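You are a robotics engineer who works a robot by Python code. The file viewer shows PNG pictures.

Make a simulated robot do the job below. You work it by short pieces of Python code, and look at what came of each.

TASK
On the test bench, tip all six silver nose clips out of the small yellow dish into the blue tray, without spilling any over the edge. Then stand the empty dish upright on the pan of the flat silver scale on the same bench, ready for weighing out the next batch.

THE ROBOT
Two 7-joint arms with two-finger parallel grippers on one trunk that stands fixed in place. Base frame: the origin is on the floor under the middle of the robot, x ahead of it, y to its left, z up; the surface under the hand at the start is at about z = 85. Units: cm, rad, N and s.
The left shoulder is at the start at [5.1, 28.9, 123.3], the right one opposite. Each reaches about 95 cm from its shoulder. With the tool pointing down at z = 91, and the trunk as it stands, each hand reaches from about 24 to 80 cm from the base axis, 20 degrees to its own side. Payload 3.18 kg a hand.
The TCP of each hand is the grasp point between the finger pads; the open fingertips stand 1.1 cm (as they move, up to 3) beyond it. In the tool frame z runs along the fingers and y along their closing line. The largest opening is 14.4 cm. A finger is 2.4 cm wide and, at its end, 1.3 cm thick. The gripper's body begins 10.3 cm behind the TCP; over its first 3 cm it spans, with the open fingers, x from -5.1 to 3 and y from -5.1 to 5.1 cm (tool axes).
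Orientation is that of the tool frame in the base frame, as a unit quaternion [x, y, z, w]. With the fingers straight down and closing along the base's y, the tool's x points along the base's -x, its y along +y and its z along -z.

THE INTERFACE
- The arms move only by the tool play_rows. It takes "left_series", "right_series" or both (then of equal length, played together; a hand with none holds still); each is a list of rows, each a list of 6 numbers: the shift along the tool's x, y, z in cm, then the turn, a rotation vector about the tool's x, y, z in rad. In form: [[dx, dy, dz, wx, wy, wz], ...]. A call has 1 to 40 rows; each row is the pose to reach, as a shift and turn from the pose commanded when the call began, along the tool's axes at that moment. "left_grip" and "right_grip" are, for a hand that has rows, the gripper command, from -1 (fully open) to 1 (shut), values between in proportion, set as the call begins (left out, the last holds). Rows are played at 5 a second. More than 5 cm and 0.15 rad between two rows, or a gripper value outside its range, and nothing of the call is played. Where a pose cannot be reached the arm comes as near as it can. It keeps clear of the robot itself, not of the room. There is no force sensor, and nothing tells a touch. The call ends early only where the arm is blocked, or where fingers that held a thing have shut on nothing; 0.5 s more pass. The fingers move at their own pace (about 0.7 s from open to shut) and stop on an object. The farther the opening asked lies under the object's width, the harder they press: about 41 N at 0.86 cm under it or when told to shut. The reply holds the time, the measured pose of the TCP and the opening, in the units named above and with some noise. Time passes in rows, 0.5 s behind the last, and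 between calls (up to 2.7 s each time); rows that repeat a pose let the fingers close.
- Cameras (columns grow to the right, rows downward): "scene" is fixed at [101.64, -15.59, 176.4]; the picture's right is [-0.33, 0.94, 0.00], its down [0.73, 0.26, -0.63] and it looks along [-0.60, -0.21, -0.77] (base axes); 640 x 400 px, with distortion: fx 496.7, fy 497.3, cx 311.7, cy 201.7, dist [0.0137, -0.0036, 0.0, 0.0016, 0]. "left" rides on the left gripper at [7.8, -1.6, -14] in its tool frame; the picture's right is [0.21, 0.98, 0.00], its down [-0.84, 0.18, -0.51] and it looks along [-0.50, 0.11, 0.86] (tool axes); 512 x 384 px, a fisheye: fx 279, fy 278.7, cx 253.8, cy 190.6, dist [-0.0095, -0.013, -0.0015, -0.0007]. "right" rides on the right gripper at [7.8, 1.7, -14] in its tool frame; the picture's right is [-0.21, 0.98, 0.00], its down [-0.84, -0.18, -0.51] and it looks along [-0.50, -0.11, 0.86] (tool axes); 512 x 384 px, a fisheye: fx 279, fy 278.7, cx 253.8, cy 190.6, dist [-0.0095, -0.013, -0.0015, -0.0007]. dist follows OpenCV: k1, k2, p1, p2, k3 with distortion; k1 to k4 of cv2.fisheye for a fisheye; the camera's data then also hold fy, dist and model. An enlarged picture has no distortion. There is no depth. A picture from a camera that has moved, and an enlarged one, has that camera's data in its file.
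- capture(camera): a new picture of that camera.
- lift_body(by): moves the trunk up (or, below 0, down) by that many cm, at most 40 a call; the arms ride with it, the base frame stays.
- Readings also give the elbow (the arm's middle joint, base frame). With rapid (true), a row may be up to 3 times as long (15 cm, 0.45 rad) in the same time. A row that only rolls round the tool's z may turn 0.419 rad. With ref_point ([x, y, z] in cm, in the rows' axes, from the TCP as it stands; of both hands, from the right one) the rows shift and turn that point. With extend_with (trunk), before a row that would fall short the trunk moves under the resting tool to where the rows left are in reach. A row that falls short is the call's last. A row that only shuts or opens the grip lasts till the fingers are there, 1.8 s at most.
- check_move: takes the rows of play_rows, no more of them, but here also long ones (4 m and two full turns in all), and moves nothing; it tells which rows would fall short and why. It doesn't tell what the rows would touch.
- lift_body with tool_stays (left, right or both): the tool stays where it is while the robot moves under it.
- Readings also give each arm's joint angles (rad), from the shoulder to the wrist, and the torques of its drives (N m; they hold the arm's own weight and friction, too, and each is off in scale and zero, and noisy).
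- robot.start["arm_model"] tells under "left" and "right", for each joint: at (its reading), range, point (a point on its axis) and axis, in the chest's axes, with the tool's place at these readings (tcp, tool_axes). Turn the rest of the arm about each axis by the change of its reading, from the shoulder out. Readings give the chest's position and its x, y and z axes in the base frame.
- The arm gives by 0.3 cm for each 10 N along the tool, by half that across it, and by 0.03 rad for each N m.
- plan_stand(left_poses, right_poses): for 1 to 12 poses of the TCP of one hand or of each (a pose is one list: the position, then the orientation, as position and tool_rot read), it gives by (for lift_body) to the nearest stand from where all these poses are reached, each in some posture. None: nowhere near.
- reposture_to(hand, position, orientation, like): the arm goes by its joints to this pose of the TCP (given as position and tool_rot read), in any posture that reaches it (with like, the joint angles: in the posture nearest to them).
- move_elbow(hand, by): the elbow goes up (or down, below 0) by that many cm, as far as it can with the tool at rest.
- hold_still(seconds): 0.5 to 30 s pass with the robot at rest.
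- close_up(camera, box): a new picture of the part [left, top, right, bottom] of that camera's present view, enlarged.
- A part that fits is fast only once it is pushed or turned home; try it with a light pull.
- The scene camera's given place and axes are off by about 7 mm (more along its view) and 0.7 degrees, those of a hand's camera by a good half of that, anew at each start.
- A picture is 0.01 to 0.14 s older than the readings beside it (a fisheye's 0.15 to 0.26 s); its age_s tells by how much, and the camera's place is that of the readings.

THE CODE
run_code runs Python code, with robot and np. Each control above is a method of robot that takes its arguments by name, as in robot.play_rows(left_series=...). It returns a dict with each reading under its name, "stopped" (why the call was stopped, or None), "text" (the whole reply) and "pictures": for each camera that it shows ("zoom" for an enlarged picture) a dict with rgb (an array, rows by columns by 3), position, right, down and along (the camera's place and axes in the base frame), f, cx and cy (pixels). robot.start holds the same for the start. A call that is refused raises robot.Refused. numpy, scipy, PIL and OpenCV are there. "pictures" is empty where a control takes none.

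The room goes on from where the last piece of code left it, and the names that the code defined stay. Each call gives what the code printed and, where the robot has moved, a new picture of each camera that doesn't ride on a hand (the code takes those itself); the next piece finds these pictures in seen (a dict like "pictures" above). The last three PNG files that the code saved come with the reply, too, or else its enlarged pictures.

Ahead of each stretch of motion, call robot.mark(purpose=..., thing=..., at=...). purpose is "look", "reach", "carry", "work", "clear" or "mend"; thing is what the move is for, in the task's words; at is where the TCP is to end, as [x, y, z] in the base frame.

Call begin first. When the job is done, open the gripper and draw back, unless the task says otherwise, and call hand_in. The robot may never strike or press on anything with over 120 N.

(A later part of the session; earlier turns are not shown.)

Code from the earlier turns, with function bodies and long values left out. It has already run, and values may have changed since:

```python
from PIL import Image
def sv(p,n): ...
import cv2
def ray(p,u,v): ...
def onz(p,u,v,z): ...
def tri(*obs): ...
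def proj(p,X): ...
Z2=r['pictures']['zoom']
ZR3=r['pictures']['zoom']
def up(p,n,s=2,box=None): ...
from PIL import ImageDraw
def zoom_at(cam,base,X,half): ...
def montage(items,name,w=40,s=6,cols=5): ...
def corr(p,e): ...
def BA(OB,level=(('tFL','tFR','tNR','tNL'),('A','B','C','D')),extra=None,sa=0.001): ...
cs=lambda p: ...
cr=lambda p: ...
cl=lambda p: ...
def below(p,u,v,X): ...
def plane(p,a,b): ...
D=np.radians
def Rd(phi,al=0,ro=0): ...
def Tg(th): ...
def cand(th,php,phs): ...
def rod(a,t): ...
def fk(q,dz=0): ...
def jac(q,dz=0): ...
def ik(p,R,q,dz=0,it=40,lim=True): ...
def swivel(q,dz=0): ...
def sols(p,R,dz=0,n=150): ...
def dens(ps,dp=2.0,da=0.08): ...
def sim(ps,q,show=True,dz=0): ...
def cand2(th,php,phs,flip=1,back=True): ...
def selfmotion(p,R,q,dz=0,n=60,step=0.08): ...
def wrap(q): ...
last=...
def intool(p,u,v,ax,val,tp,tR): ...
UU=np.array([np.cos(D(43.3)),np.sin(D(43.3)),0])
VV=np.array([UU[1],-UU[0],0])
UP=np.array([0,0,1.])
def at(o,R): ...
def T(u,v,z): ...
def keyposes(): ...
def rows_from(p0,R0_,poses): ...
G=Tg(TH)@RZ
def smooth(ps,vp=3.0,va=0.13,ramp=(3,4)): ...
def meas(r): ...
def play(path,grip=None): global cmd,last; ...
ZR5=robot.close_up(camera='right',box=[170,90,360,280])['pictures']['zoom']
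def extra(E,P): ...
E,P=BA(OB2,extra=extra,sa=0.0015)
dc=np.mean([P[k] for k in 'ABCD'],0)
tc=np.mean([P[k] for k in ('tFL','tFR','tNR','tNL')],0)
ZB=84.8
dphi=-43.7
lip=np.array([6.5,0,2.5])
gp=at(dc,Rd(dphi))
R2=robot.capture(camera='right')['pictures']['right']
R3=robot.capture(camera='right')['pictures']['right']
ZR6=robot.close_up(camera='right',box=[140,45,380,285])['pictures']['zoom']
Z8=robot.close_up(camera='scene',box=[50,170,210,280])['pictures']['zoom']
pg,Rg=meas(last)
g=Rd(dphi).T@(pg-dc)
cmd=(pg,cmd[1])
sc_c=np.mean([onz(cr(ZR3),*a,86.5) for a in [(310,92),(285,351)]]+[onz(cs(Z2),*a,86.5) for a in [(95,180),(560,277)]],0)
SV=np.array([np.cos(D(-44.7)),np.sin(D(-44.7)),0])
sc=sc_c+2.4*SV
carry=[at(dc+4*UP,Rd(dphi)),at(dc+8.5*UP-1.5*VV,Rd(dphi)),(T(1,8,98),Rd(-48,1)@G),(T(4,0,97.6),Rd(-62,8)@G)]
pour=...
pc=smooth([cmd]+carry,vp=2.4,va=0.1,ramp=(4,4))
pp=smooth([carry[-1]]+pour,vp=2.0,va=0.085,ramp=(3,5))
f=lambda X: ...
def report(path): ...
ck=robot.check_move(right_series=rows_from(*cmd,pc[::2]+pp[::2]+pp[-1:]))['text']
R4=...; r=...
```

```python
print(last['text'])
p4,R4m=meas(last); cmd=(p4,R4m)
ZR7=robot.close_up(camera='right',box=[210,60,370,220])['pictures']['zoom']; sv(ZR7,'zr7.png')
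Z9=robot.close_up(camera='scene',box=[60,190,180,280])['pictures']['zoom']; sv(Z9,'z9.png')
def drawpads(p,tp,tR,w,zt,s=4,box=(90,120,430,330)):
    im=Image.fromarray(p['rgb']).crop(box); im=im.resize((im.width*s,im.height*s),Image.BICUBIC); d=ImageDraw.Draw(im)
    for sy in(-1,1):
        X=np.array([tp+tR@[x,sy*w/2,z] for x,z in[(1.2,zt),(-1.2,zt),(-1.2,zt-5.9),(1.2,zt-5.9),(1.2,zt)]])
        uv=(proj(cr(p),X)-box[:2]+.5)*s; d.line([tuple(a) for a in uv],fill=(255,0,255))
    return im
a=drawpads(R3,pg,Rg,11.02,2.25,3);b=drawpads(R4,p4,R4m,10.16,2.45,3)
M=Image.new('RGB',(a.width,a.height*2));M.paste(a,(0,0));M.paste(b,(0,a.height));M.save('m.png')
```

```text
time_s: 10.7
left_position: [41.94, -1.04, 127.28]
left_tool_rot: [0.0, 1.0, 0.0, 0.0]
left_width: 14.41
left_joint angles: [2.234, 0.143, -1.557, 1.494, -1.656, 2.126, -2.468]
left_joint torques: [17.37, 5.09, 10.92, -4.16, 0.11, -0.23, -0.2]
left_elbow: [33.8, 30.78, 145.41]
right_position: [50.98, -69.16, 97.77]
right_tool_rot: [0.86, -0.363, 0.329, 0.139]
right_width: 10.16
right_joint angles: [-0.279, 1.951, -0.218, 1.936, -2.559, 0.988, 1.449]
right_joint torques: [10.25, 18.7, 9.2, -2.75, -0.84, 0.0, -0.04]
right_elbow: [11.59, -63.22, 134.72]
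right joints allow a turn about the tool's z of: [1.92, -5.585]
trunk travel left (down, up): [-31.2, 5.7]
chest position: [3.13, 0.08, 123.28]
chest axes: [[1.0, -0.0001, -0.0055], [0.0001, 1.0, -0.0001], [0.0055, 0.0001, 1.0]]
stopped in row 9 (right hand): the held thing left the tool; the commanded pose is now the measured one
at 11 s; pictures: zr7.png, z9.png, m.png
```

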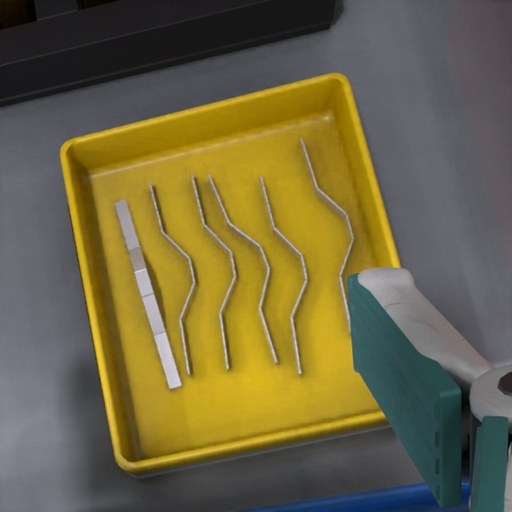

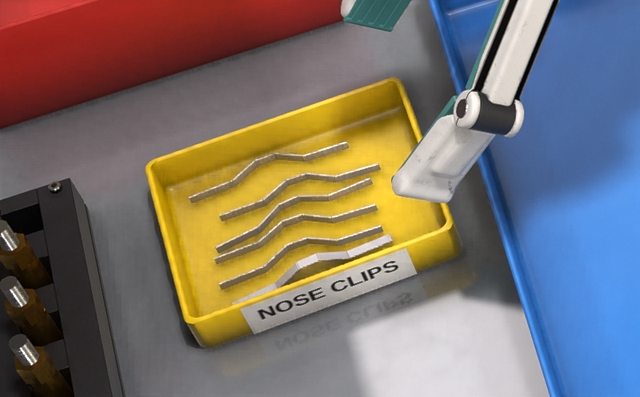

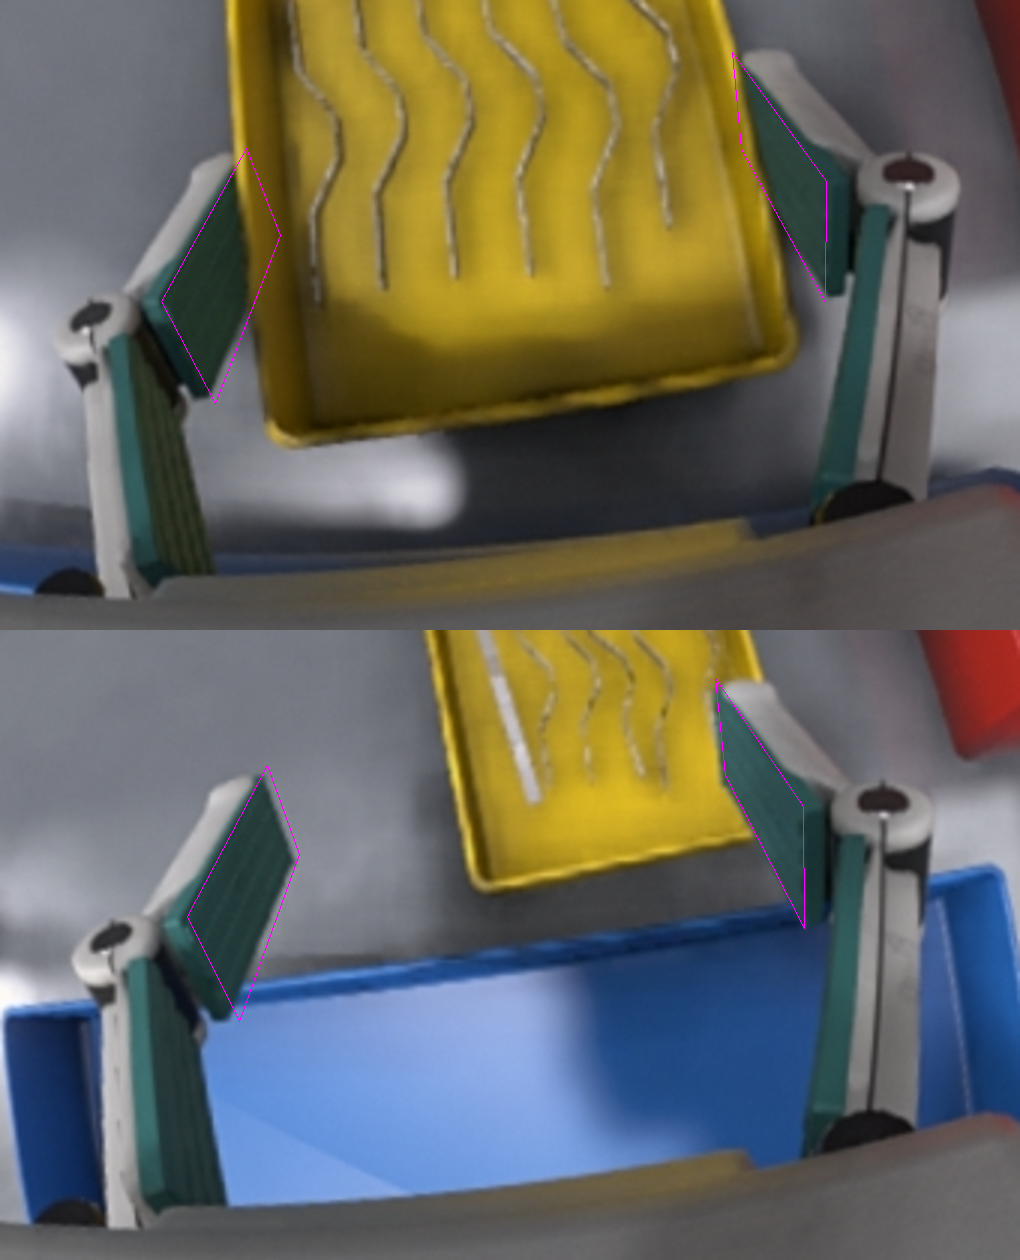

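```python
N={'A':[(cs(Z9),148,165.5),(cr(ZR7),343,77)],'D':[(cs(Z9),188.5,320),(cr(ZR7),64.5,146)],'C':[(cs(Z9),448.5,225.5),(cr(ZR7),124,467)]}
for k,v in N.items(): print(k,tri(*v),[onz(*o,87.2) for o in v],P[k])
print('B',onz(cs(Z9),396.5,80.5,87.2),P['B'])
montage([(k,*o) for k,v in N.items() for o in v]+[('B',Z9,396.5,80.5)],'m.png',cols=4)
def mask(p):
    h=cv2.cvtColor(p['rgb'],cv2.COLOR_RGB2HSV);m=((h[...,0]>18)&(h[...,0]<35)&(h[...,1]>130)).astype(np.uint8)
    c=max(cv2.findContours(m,cv2.RETR_EXTERNAL,cv2.CHAIN_APPROX_NONE)[0],key=cv2.contourArea);return c[:,0]
for p in (ZR5,ZR6):
    W=np.array([onz(cr(p),u,v,87.18)[:2] for u,v in mask(p)]);print(cv2.minAreaRect(W.astype(np.float32)))
```

```text
A (array([ 54.45, -85.14,  86.94]), [0.45, 0.45]) [array([ 54.53, -85.51,  87.2 ]), array([ 54.25, -84.45,  87.2 ])] [ 54.85 -85.8   87.19]
D (array([ 61.79, -77.29,  87.45]), [0.51, 0.51]) [array([ 61.73, -78.04,  87.2 ]), array([ 61.65, -76.87,  87.2 ])] [ 62.14 -78.24  87.19]
C (array([ 52.78, -68.47,  87.79]), [0.45, 0.45]) [array([ 52.7 , -69.22,  87.2 ]), array([ 52.61, -68.13,  87.2 ])] [ 53.06 -69.6   87.2 ]
B [ 45.47 -76.67  87.2 ] [ 45.82 -77.17  87.2 ]
((53.970462799072266, -77.71744537353516), (11.08270263671875, 13.05072021484375), 46.47907638549805)
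((53.97482681274414, -77.7118148803711), (11.10415267944336, 13.135087013244629), 46.4946403503418)
at 11 s; pictures: m.png
```

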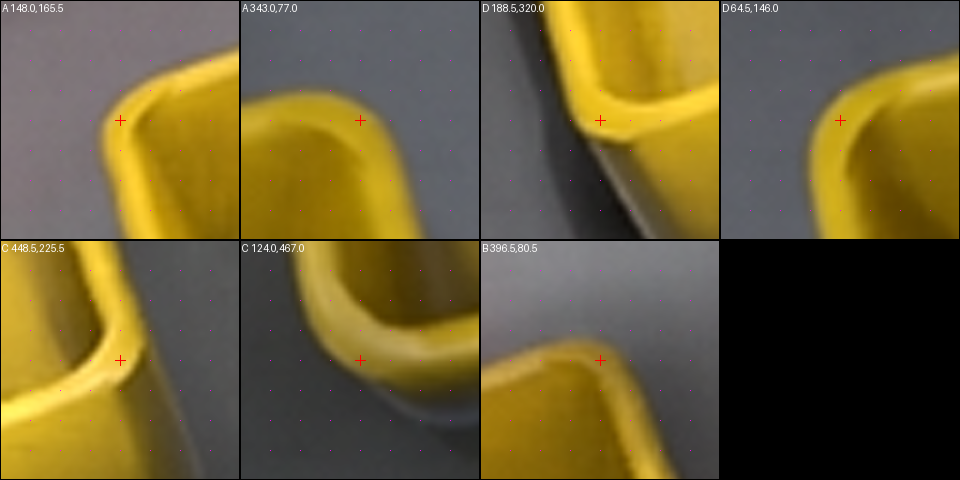

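```python
r=robot.hold_still(seconds=0.5); last=r; p5,R5m=meas(r); print(r['time_s'],p5,p4,r['right_width'])
ZR8=robot.close_up(camera='right',box=[210,60,370,220])['pictures']['zoom']; sv(ZR8,'zr8.png')
W=np.array([onz(cr(ZR8),u,v,87.18)[:2] for u,v in mask(ZR8)]);print(cv2.minAreaRect(W.astype(np.float32)))
print(ZR7['position'],ZR8['position'])
```

```text
11.2 [ 50.98 -69.16  97.77] [ 50.98 -69.16  97.77] 10.16
((53.63321304321289, -77.1564712524414), (11.060868263244629, 13.180439949035645), 46.26491928100586)
[ 47.21 -67.7  113.38] [ 47.33 -67.82 113.41]
at 11 s; pictures: scene, zr8.png
```

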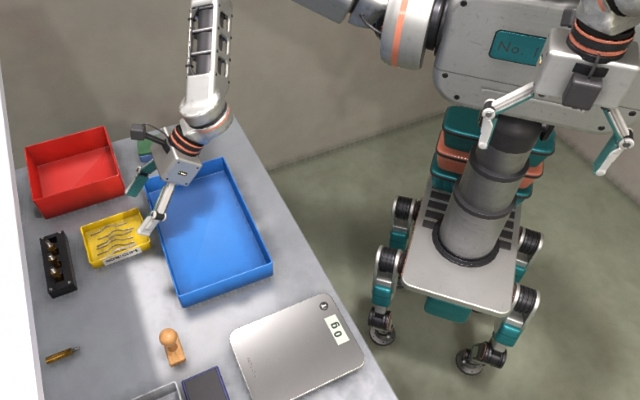

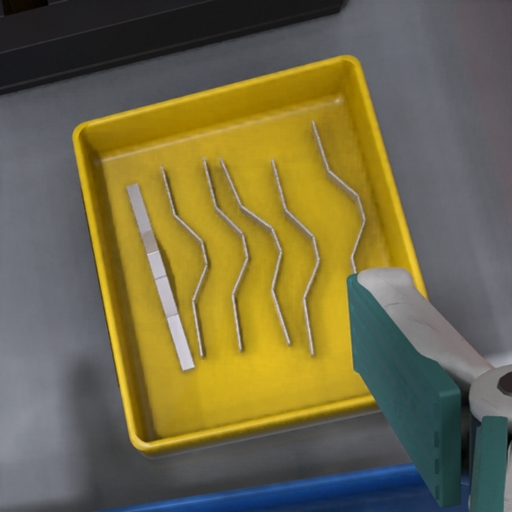

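```python
dc=np.array([53.65,-77.27,ZB]); dphi=-44.0; g=np.array([-0.9,0,2.75])
cmd=(p5,R5m); gp=at(dc,Rd(dphi))
path=smooth([cmd,at(dc+4.5*UP-1.5*VV,Rd(dphi)),gp],vp=2.2,ramp=(2,4))
ck=robot.check_move(right_series=rows_from(*cmd,path))['text']; print(ck,len(path))
if ck.startswith('every'):
    robot.mark(purpose='mend',thing='small yellow dish',at=[float(x) for x in gp[0]])
    r=play(path,-0.84)
    e=meas(r)[0]-gp[0]
    if r['stopped'] is None and np.linalg.norm(e)<0.6 and abs(e[2])<0.16:
        r=play([gp],1.0)
    R6=robot.capture(camera='right')['pictures']['right']; up(R6,'a.png',2)
    ZR9=robot.close_up(camera='right',box=[140,55,380,295])['pictures']['zoom']; sv(ZR9,'zr9.png')
    Z8=robot.close_up(camera='scene',box=[50,170,210,280])['pictures']['zoom']; sv(Z8,'z8.png')
```

```text
every row is in reach 10
stopped None t 13.5 pos [ 53.06 -76.43  87.48] err [ 0.06  0.21 -0.07] [-0.01  0.24 -0.35] w 13.28
[-0.866, 1.836, 0.178, 1.588, -2.606, 0.721, 1.485] [11.59, 14.08, 8.62, -2.74, -0.86, -0.04, 0.08] [14.66, -63.71, 127.46] [3.09, -0.02, 123.29]
stopped None t 14.5 pos [ 53.07 -76.43  87.49] err [ 0.07  0.21 -0.06] [-0.18  0.19 -0.27] w 11.0
[-0.866, 1.838, 0.176, 1.588, -2.606, 0.721, 1.485] [11.94, 13.94, 8.03, -2.7, -0.67, 0.03, 0.0] [14.66, -63.71, 127.46] [3.09, -0.02, 123.29]
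at 15 s; pictures: scene, a.png, zr9.png, z8.png
```

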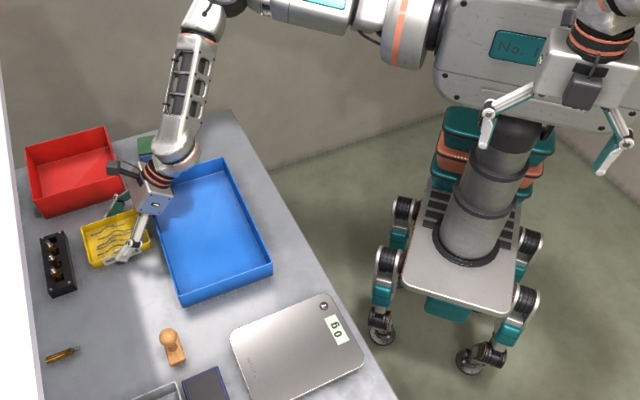

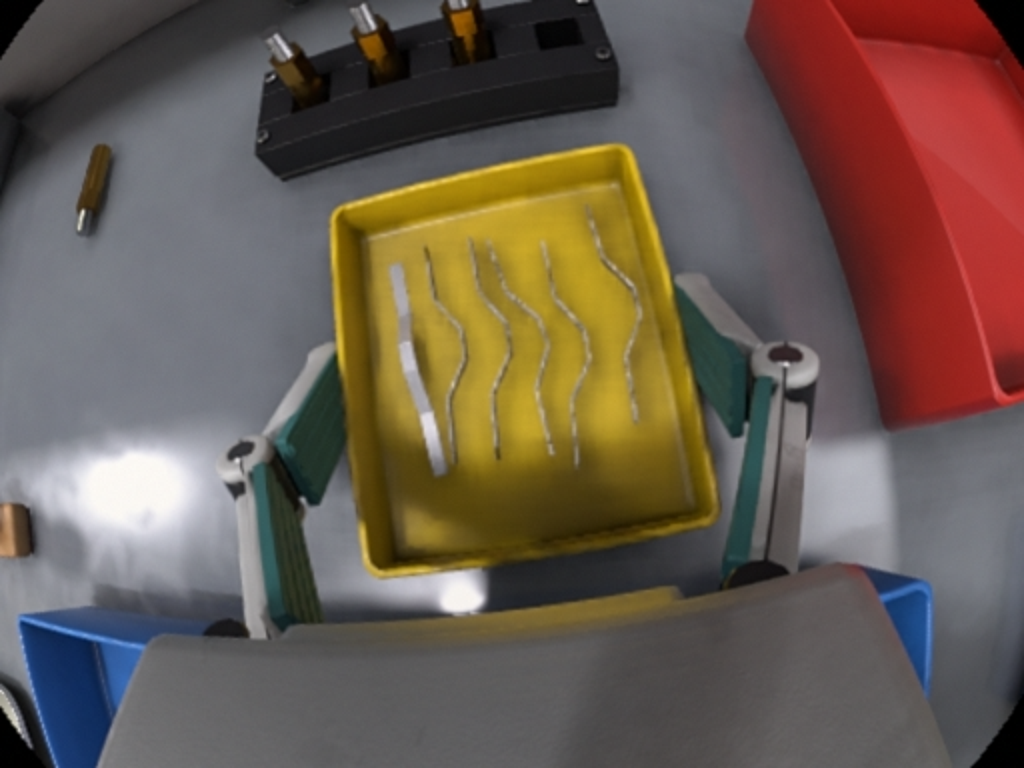

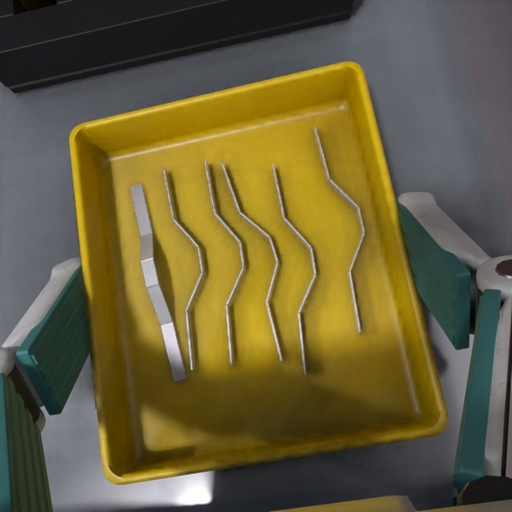

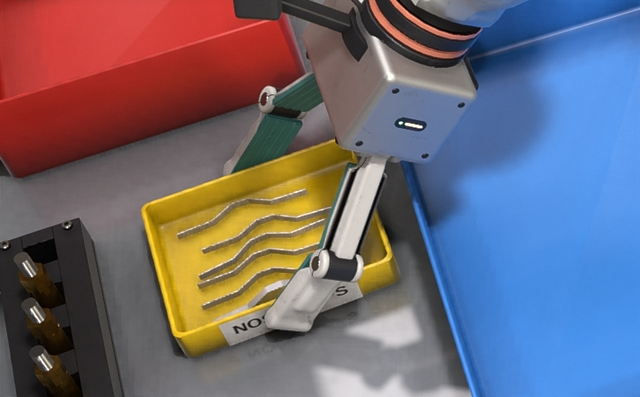

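```python
pg,Rg=meas(last); g=Rd(dphi).T@(pg-dc); g[1]=0; print(g); cmd=(pg,cmd[1])
path=smooth([cmd,at(dc+6*UP,Rd(dphi))],vp=1.6,ramp=(3,3))
robot.mark(purpose='carry',thing='small yellow dish, over the blue tray',at=[float(x) for x in T(4,0,97.6)])
r=play(path)
ZR10=robot.close_up(camera='right',box=[140,55,380,295])['pictures']['zoom']; sv(ZR10,'zr10.png')
for p in (ZR9,ZR10): print(cv2.minAreaRect(mask(p)),cv2.boundingRect(mask(p)))
```

```text
[-1.    0.    2.69]
stopped None t 16.4 pos [ 52.82 -76.81  93.5 ] err [-0.11 -0.24  0.01] [ 0.02  0.11 -0.2 ] w 11.0
[-0.482, 1.817, -0.058, 1.655, -2.484, 0.808, 1.267] [11.7, 19.81, 9.49, -2.64, -0.88, -0.04, 0.01] [11.93, -64.54, 129.5] [3.09, -0.03, 123.32]
((247.85031127929688, 270.6177978515625), (383.67108154296875, 348.2122497558594), 80.99824523925781) (69, 61, 379, 423)
((247.65316772460938, 270.1901550292969), (385.090087890625, 348.526123046875), 80.95612335205078) (67, 61, 381, 425)
at 16 s; pictures: scene, zr10.png
```

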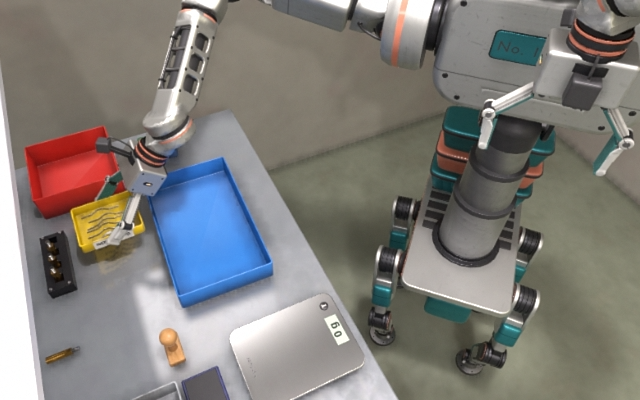

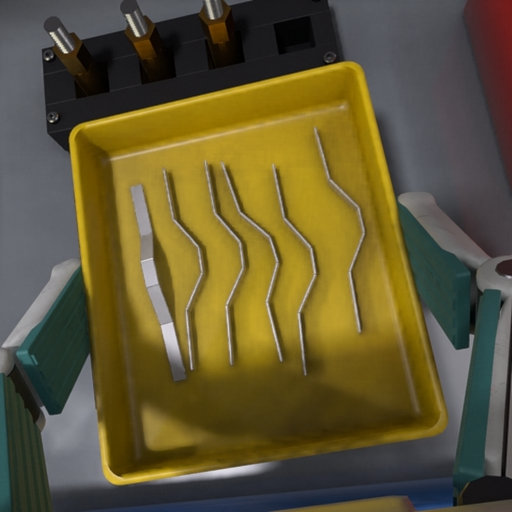

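```python
cmd=(meas(last)[0],cmd[1])
carry=[at(dc+7.8*UP-2.2*VV,Rd(dphi)),(T(0,8,95.8),Rd(-49,1)@G),(T(3.5,0.5,95.8),Rd(-62,8)@G)]
pour=[(T(4.6,-1.2,96.6),Rd(-88,32)@G),(T(4.6,-1,97.1),Rd(-114,55)@G),(T(3.6,0,97.3),Rd(-133,80)@G),(T(2.7,0,97.6),Rd(-136.7,105)@G),(T(2.4,0,100.6),Rd(-136.7,130)@G)]
pc=smooth([cmd]+carry,vp=2.4,va=0.1,ramp=(3,4)); pp=smooth([carry[-1]]+pour,vp=2.0,va=0.085,ramp=(3,5))
print(len(pc),len(pp)); report(pc[::2]+pp[::3]+pp[-1:])
ck=robot.check_move(right_series=rows_from(*cmd,pc[::2]+pp[::2]+pp[-1:]))['text']; print(ck)
if ck.startswith('every'):
    robot.mark(purpose='carry',thing='small yellow dish, over the blue tray',at=[float(x) for x in pc[-1][0]])
    r=play(pc)
    ZR11=robot.close_up(camera='right',box=[140,55,380,295])['pictures']['zoom']; sv(ZR11,'zr11.png')
    bb=cv2.boundingRect(mask(ZR11)); print(bb)
    if r['stopped'] is None and np.abs(np.array(bb)-[67,61,381,425]).max()<8:
        robot.mark(purpose='work',thing='six silver nose clips, out of the yellow dish into the blue tray',at=[float(x) for x in pp[-1][0]])
        r=play(pp)
        R7=robot.capture(camera='right')['pictures']['right']; up(R7,'a.png',2)
        Z10=robot.close_up(camera='scene',box=[110,130,310,320])['pictures']['zoom']; sv(Z10,'z10.png')
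```

```text
14 36
tilt 0 lip [-5.43 25.14 93.56] cam [ -7.77  13.82 110.81] min [-11.54  11.89  91.06] max [ 0.06 25.4 ]
tilt 0 lip [-5.03 22.82 95.15] cam [ -7.36  11.5  112.39] min [-11.13   9.58  92.65] max [ 0.46 23.08]
tilt 0 lip [-2.73 19.31 95.46] cam [ -4.71   7.99 112.76] min [-8.47  6.2  92.96] max [ 2.76 19.4 ]
tilt 1 lip [-0.54 15.94 95.49] cam [ -1.96   4.73 112.91] min [-6.04  2.73 92.99] max [ 5.38 16.12]
tilt 3 lip [ 0.86 12.48 95.25] cam [  0.15   1.76 113.02] min [-4.61 -1.13 92.73] max [ 7.74 13.07]
tilt 6 lip [ 1.44  9.42 94.85] cam [  1.56  -0.36 113.16] min [-3.95 -4.6  92.35] max [ 9.49 10.53]
tilt 8 lip [ 1.54  7.84 94.6 ] cam [  2.1   -1.32 113.23] min [-3.77 -6.35 92.12] max [10.25  9.25]
tilt 9 lip [ 1.51  7.55 94.52] cam [  2.17  -1.34 113.27] min [-3.78 -6.68 92.05] max [10.42  9.06]
tilt 16 lip [ 1.12  6.24 93.83] cam [  1.95  -0.18 113.56] min [-3.91 -8.05 91.42] max [11.48  8.46]
tilt 26 lip [ 0.72  4.48 92.98] cam [  0.79   1.14 113.48] min [-3.82 -9.19 90.72] max [12.48  7.59]
tilt 35 lip [ 0.34  3.05 92.2 ] cam [ -1.38   2.24 112.88] min [-3.54 -9.35 90.16] max [12.77  6.95]
tilt 45 lip [ 0.29  1.79 91.52] cam [ -4.     2.47 111.83] min [-2.76 -8.91 89.74] max [12.51  6.36]
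tilt 54 lip [ 0.73  0.66 90.88] cam [ -6.75   1.91 110.21] min [-1.44 -8.18 89.43] max [11.73  5.71]
tilt 65 lip [ 1.37  0.09 90.3 ] cam [ -9.62   0.83 107.9 ] min [ 0.07 -7.13 89.23] max [10.17  5.44]
tilt 77 lip [ 2.18  0.06 89.93] cam [-12.1   -0.47 104.99] min [ 1.68 -5.95 89.34] max [8.08 5.54]
tilt 90 lip [ 3.45  0.05 89.89] cam [-13.92  -1.36 101.19] min [ 3.24 -5.5  89.88] max [6.06 5.58]
tilt 105 lip [ 4.8  -0.   90.39] cam [-14.79  -1.79  97.04] min [ 1.49 -5.5  90.39] max [7.22 5.5 ]
tilt 119 lip [ 6.26  0.01 92.33] cam [-14.35  -1.95  94.03] min [-0.05 -5.5  92.31] max [8.49 5.53]
tilt 128 lip [ 7.19  0.   94.52] cam [-13.42  -1.84  92.82] min [-0.86 -5.5  94.51] max [9.17 5.51]
tilt 130 lip [ 7.37  0.   94.98] cam [-13.19  -1.8   92.64] min [-0.99 -5.5  94.98] max [9.28 5.5 ]
every row is in reach
stopped None t 19.6 pos [ 47.73 -57.7   95.64] err [ 0.1   0.08 -0.16] [0.08 0.04 0.07] w 11.0
[-0.637, 2.04, 0.208, 2.107, -2.496, 1.415, 1.686] [13.21, 12.13, 8.52, -2.41, -0.89, 0.14, -0.04] [17.72, -61.04, 134.89] [3.08, -0.03, 123.29]
(70, 62, 378, 422)
stopped None t 27.1 pos [ 46.65 -58.02 100.53] err [ 0.16  0.15 -0.07] [-0.1   0.05  0.03] w 11.0
[-0.316, 0.82, 0.646, 1.466, -1.236, 1.508, 1.244] [5.5, 19.09, 8.15, 5.83, 1.95, 0.41, -0.01] [-0.07, -56.83, 100.35] [3.13, 0.01, 123.37]
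at 27 s; pictures: scene, zr11.png, a.png, z10.png
```

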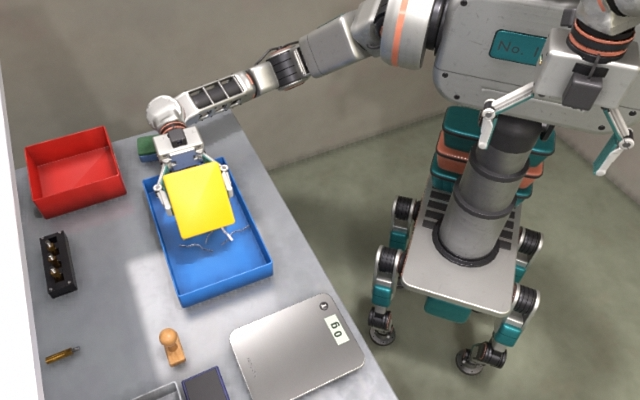

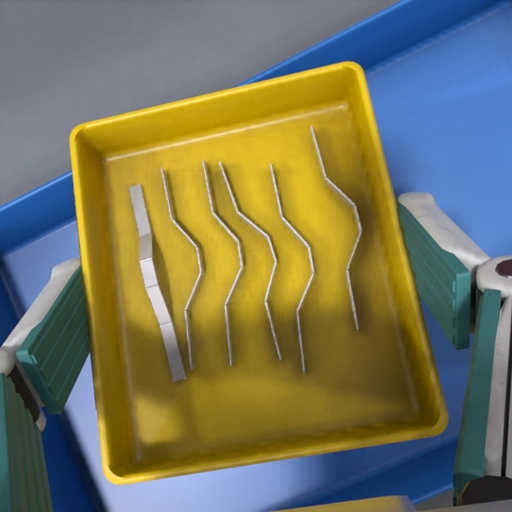

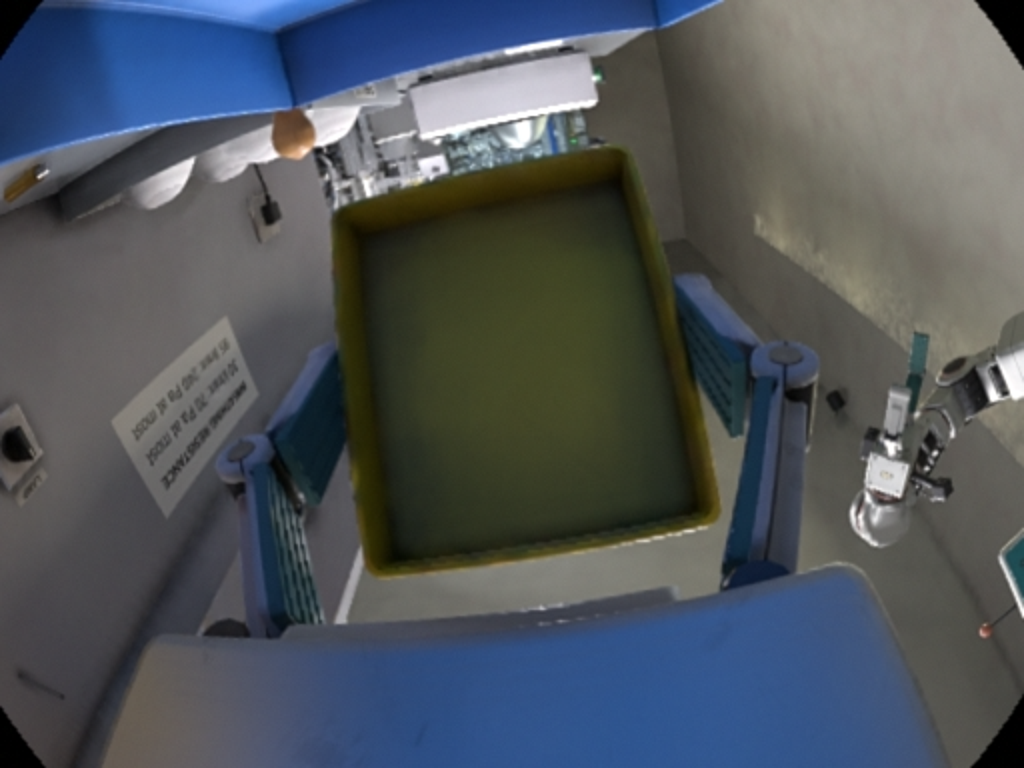

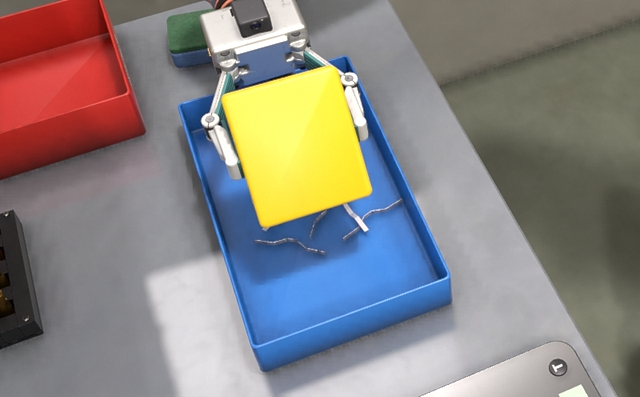

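```python
cmd=(meas(last)[0],cmd[1]); Rs=cmd[1]
print(tri((cs(Z2),177,290),(cr(ZR3),234,302)),tri((cs(Z2),417,127),(cr(ZR3),333,157)),tri((cs(Z2),453,113),(cr(ZR3),352,136)))
sc[2]=86.45
def mid(fr): return rod(np.cross(UP,UU),D(46)*fr)@Rs@rod([0,0,1],-np.pi*fr)
hover=at(sc+2.5*UP,Rd(45.3))
back=[(T(9,0.5,102.5),mid(.3)),(T(20,-1,101),mid(.62)),(T(30,-4,96),mid(.92)),hover]
pb=smooth([cmd]+back,vp=4.0,va=0.14,ramp=(3,4)); print(len(pb)); report(pb[::2])
print('lowest knuckle',min((p+R@[0,s*8,-4])[2] for p,R in pb for s in(1,-1)))
rows=np.array([[0]*6]+rows_from(*cmd,pb)); print(np.linalg.norm(np.diff(rows[:,3:],axis=0),axis=1).max())
Q=sim([cmd]+back+[at(sc,Rd(45.3))],np.array(last['right_joint angles']))
ck=robot.check_move(right_series=rows_from(*cmd,pb+[at(sc,Rd(45.3))]))['text']; print(ck)
```

```text
(array([ 70.99, -36.75,  86.52]), [0.0, 0.0]) (array([ 57.18, -27.23,  86.63]), [0.04, 0.04]) (array([ 55.56, -25.55,  86.53]), [0.11, 0.11])
29
tilt 130 lip [ 7.65  0.15 94.95] cam [-12.92  -1.57  92.71] min [-0.65 -5.59 94.83] max [9.59 5.65]
tilt 126 lip [ 8.25  1.25 95.37] cam [-12.44   0.19  93.92] min [ 0.32 -6.3  94.31] max [10.38  6.65]
tilt 118 lip [ 9.48  2.77 96.2 ] cam [-11.28   2.64  96.03] min [ 1.85 -7.11 93.82] max [11.98  7.71]
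tilt 109 lip [11.16  4.04 97.17] cam [-9.55  4.76 98.37] min [ 3.48 -7.52 93.66] max [14.08  8.19]
tilt 99 lip [13.4   5.   98.12] cam [ -7.15   6.51 100.74] min [ 5.29 -7.46 93.75] max [16.71  8.09]
tilt 88 lip [16.08  5.46 98.87] cam [ -4.1    7.74 103.2 ] min [ 7.24 -7.06 93.9 ] max [19.77  7.31]
tilt 76 lip [19.05  5.42 99.47] cam [ -0.53   8.3  105.75] min [ 9.25 -6.37 93.85] max [23.01  5.94]
tilt 64 lip [22.3   4.93 99.91] cam [  3.53   8.17 108.17] min [11.41 -7.13 94.  ] max [26.34  5.78]
tilt 53 lip [ 25.82   3.94 100.11] cam [  8.02   7.48 110.2 ] min [13.82 -8.63 94.25] max [29.67  6.09]
tilt 41 lip [29.13  2.53 99.88] cam [ 12.48   6.18 111.75] min [16.15 -9.77 94.38] max [32.53  5.86]
tilt 30 lip [32.15  0.83 99.11] cam [ 16.82   4.23 112.7 ] min [ 18.52 -10.48  93.64] max [34.89  5.15]
tilt 18 lip [35.13 -1.11 97.69] cam [ 21.2    1.78 112.82] min [ 21.27 -10.78  92.83] max [37.01  3.91]
tilt 8 lip [38.26 -3.26 95.37] cam [ 25.75  -0.86 111.77] min [ 24.67 -10.76  91.66] max [39.12  2.14]
tilt 2 lip [40.53 -4.93 92.5 ] cam [ 28.89  -2.69 109.55] min [ 27.48 -10.6   89.68] max [40.6   0.57]
tilt 0 lip [41.25 -5.48 91.45] cam [ 29.9   -3.29 108.7 ] min [ 28.07 -10.98  88.95] max [41.44  0.47]
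lowest knuckle 94.61257930190959
0.13485297367547008
   [-0.31  0.82  0.64  1.46 -1.23  1.51  1.24] sw 126 e 0.0 elb [  0. -57. 100.] wr [ 28. -75. 101.]
   [-0.22  0.93  0.56  1.63 -1.46  1.37  0.67] sw 126 e 0.001 elb [  3. -59. 103.] wr [ 34. -71. 109.]
   [ 0.11  1.07  0.1   1.74 -1.71  1.19  0.1 ] sw 119 e 0.001 elb [ 10. -61. 106.] wr [ 43. -60. 114.]
   [ 0.59  0.99 -0.47  1.71 -2.08  1.25 -0.51] sw 117 e 0.001 elb [ 19. -58. 107.] wr [ 51. -49. 114.]
   [ 0.69  0.89 -0.63  1.61 -2.15  1.25 -0.77] sw 118 e 0.0 elb [ 22. -56. 106.] wr [ 54. -45. 110.]
   [ 0.65  0.87 -0.63  1.59 -2.15  1.21 -0.78] sw 118 e 0.001 elb [ 22. -56. 105.] wr [ 54. -45. 108.]
 maxerr 0.001 travel [1.03 0.45 1.27 0.43 0.92 0.42 2.03] maxstep 0.06 margin [0.84 1.22 1.92 0.78 0.71 1.35 1.76]
every row is in reach
at 27 s; pictures: scene
```

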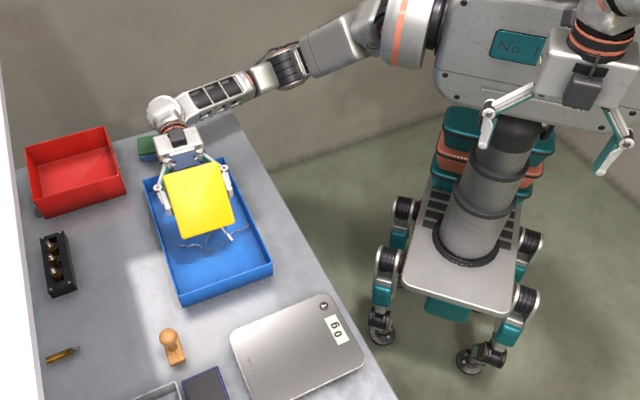

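```python
robot.mark(purpose='carry',thing='empty yellow dish, onto the pan of the silver scale',at=[float(x) for x in at(sc,Rd(45.3))[0]])
r=play(pb)
R8=robot.capture(camera='right')['pictures']['right']; up(R8,'a.png',2)
ZR12=robot.close_up(camera='right',box=[140,55,380,295])['pictures']['zoom']; print(cv2.boundingRect(mask(ZR12)))
Z11=robot.close_up(camera='scene',box=[135,150,285,310])['pictures']['zoom']; sv(Z11,'z11.png')
Z12=robot.close_up(camera='scene',box=[210,280,380,400])['pictures']['zoom']; sv(Z12,'z12.png')
```

```text
stopped None t 33.6 pos [ 65.63 -32.8   91.71] err [-0.09  0.06  0.07] [-0.02  0.1  -0.06] w 11.0
[0.7, 0.904, -0.656, 1.618, -2.131, 1.23, -0.749] [17.17, 9.98, 10.58, 4.71, 0.32, -0.44, 0.07] [22.54, -56.32, 106.58] [3.12, -0.04, 123.39]
(70, 62, 378, 422)
at 34 s; pictures: scene, a.png, z11.png, z12.png
```

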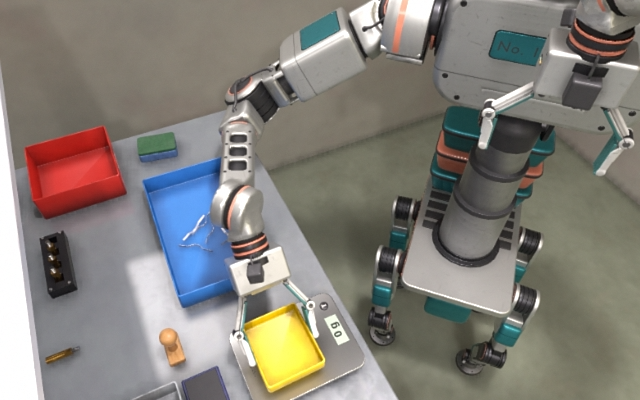

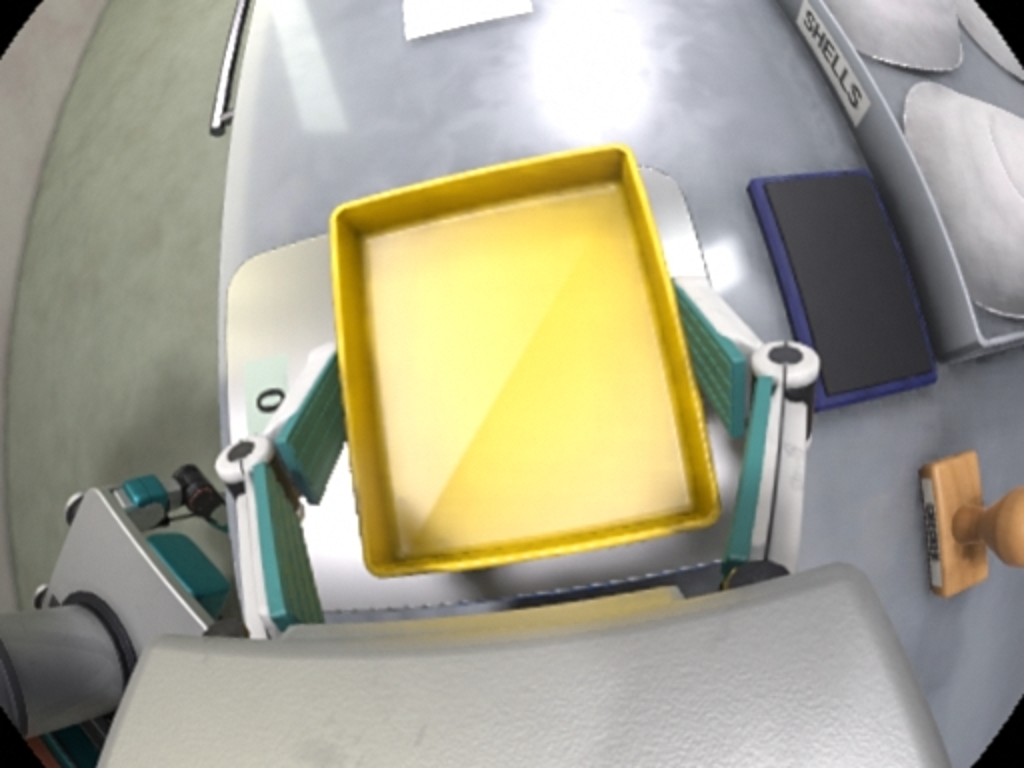

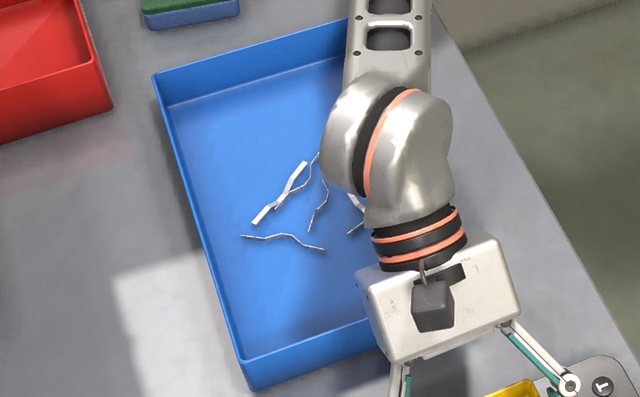

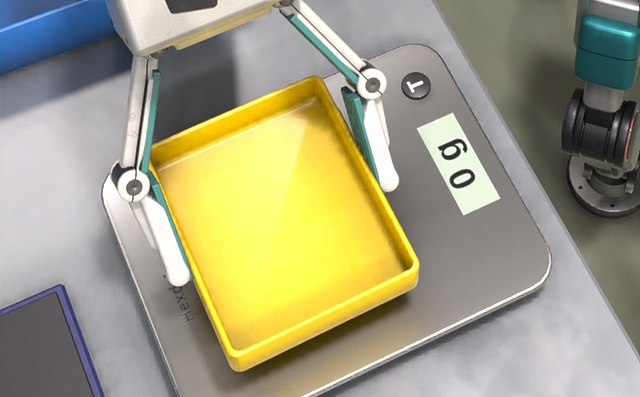

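```python
cmd=(meas(last)[0],cmd[1]); sc[2]=86.48
pl=at(sc-0.3*SV,Rd(45.3))
robot.mark(purpose='carry',thing='empty yellow dish, onto the pan of the silver scale',at=[float(x) for x in pl[0]])
r=play(smooth([cmd,pl],vp=0.9,ramp=(2,4)))
Z12=robot.close_up(camera='scene',box=[210,280,380,400])['pictures']['zoom']; sv(Z12,'z12.png')
ZR12=robot.close_up(camera='right',box=[140,55,380,295])['pictures']['zoom']; print(cv2.boundingRect(mask(ZR12)))
```

```text
stopped None t 35.0 pos [ 65.61 -32.93  89.38] err [ 0.1  -0.28  0.21] [-0.12 -0.22 -0.12] w 11.0
[0.651, 0.88, -0.637, 1.597, -2.15, 1.201, -0.77] [15.32, 9.6, 8.3, 4.34, 0.63, -0.1, 0.03] [21.62, -55.7, 105.04] [3.07, 0.14, 123.38]
(70, 62, 378, 422)
at 35 s; pictures: scene, z12.png
```

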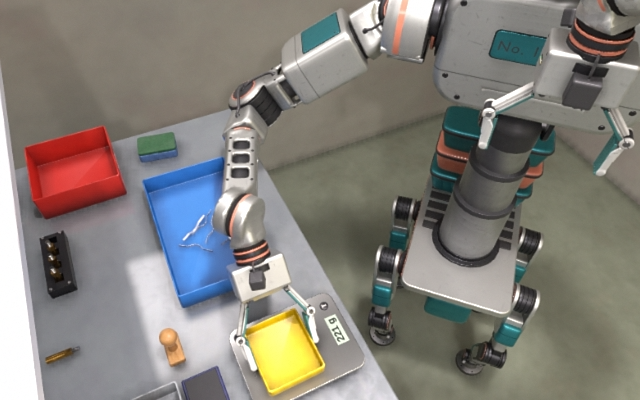

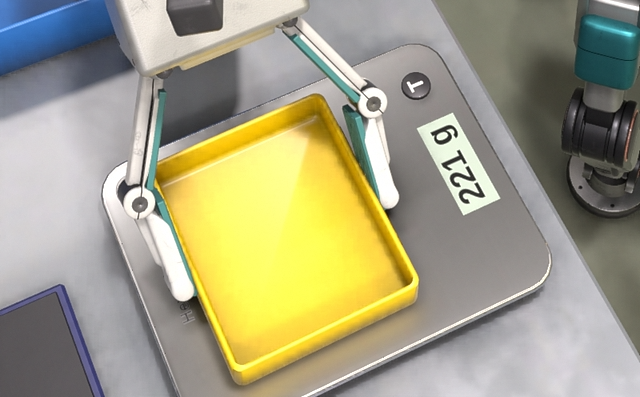

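```python
cmd=(meas(last)[0],cmd[1]); p0_=cmd[0]
end=(np.array([52.,-36.,108.]),cmd[1])
pr=smooth([cmd,(p0_+5*UP-1.5*UU,cmd[1]),end],vp=3.5,ramp=(3,3))
ck=robot.check_move(right_series=rows_from(*cmd,pr))['text']; print(ck)
if ck.startswith('every'):
    robot.mark(purpose='clear',thing='empty yellow dish',at=[float(x) for x in end[0]])
    r=play([cmd],-1.0)
    if r['right_width']>13.5: r=play(pr)
    Z11=robot.close_up(camera='scene',box=[160,195,260,270])['pictures']['zoom']; sv(Z11,'z11.png')
    Z12=robot.close_up(camera='scene',box=[210,280,380,400])['pictures']['zoom']; sv(Z12,'z12.png')
    R9=robot.capture(camera='right')['pictures']['right']; up(R9,'a.png',2)
```

```text
every row is in reach
stopped None t 35.7 pos [ 65.47 -32.68  89.07] err [-0.14  0.25 -0.31] [-0.21 -0.1  -0.05] w 14.39
[0.649, 0.88, -0.639, 1.595, -2.149, 1.199, -0.77] [16.62, 9.28, 10.07, 4.74, 0.43, -0.39, 0.01] [21.87, -55.89, 104.71] [3.08, 0.14, 123.37]
stopped None t 38.3 pos [ 51.88 -36.01 107.85] err [-0.12 -0.01 -0.15] [-0.13 -0.18 -0.17] w 14.39
[0.555, 1.37, -0.349, 2.117, -1.864, 1.312, -0.541] [11.33, 12.97, 9.83, 0.06, 0.12, -0.35, -0.03] [12.01, -64.28, 117.53] [3.12, -0.04, 123.3]
at 38 s; pictures: scene, z11.png, z12.png, a.png
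```

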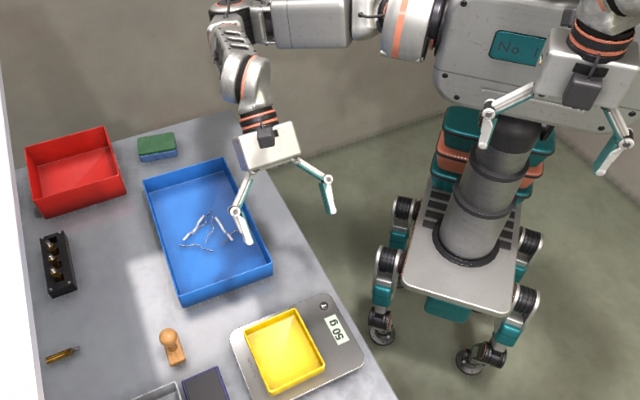

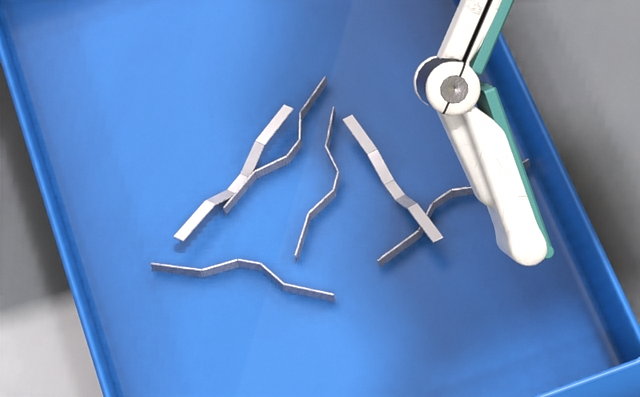

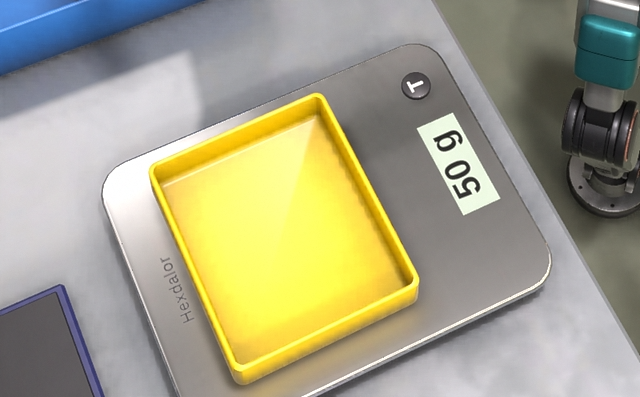

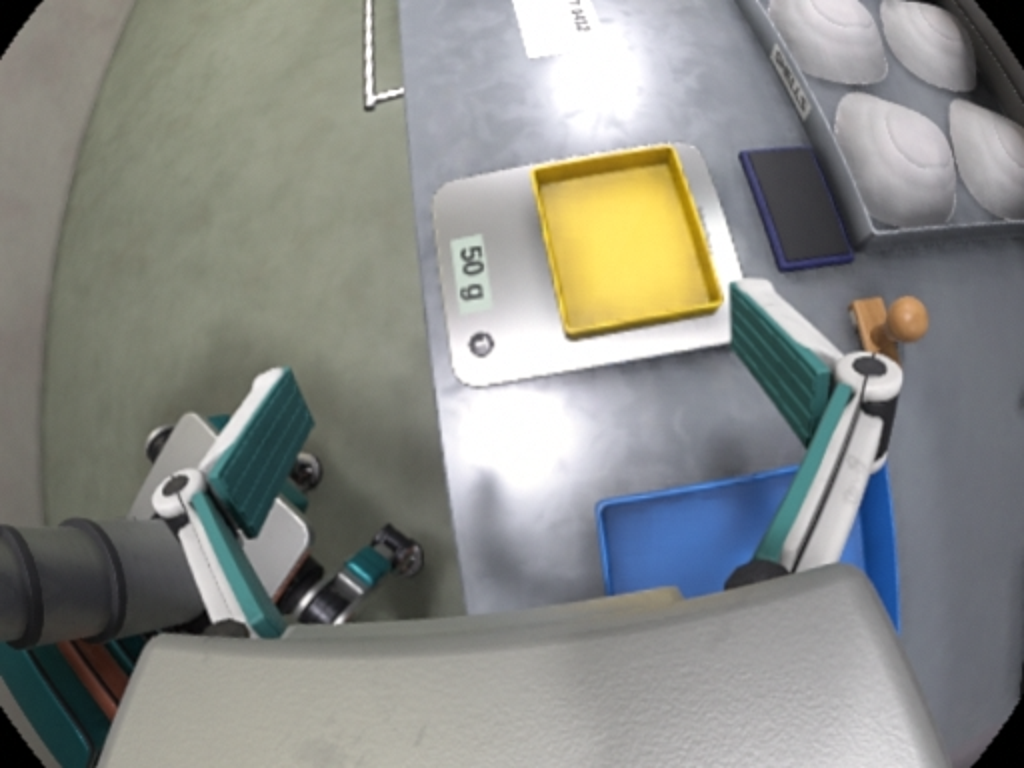

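Request:
hand_in()

```text
Handed in.
```

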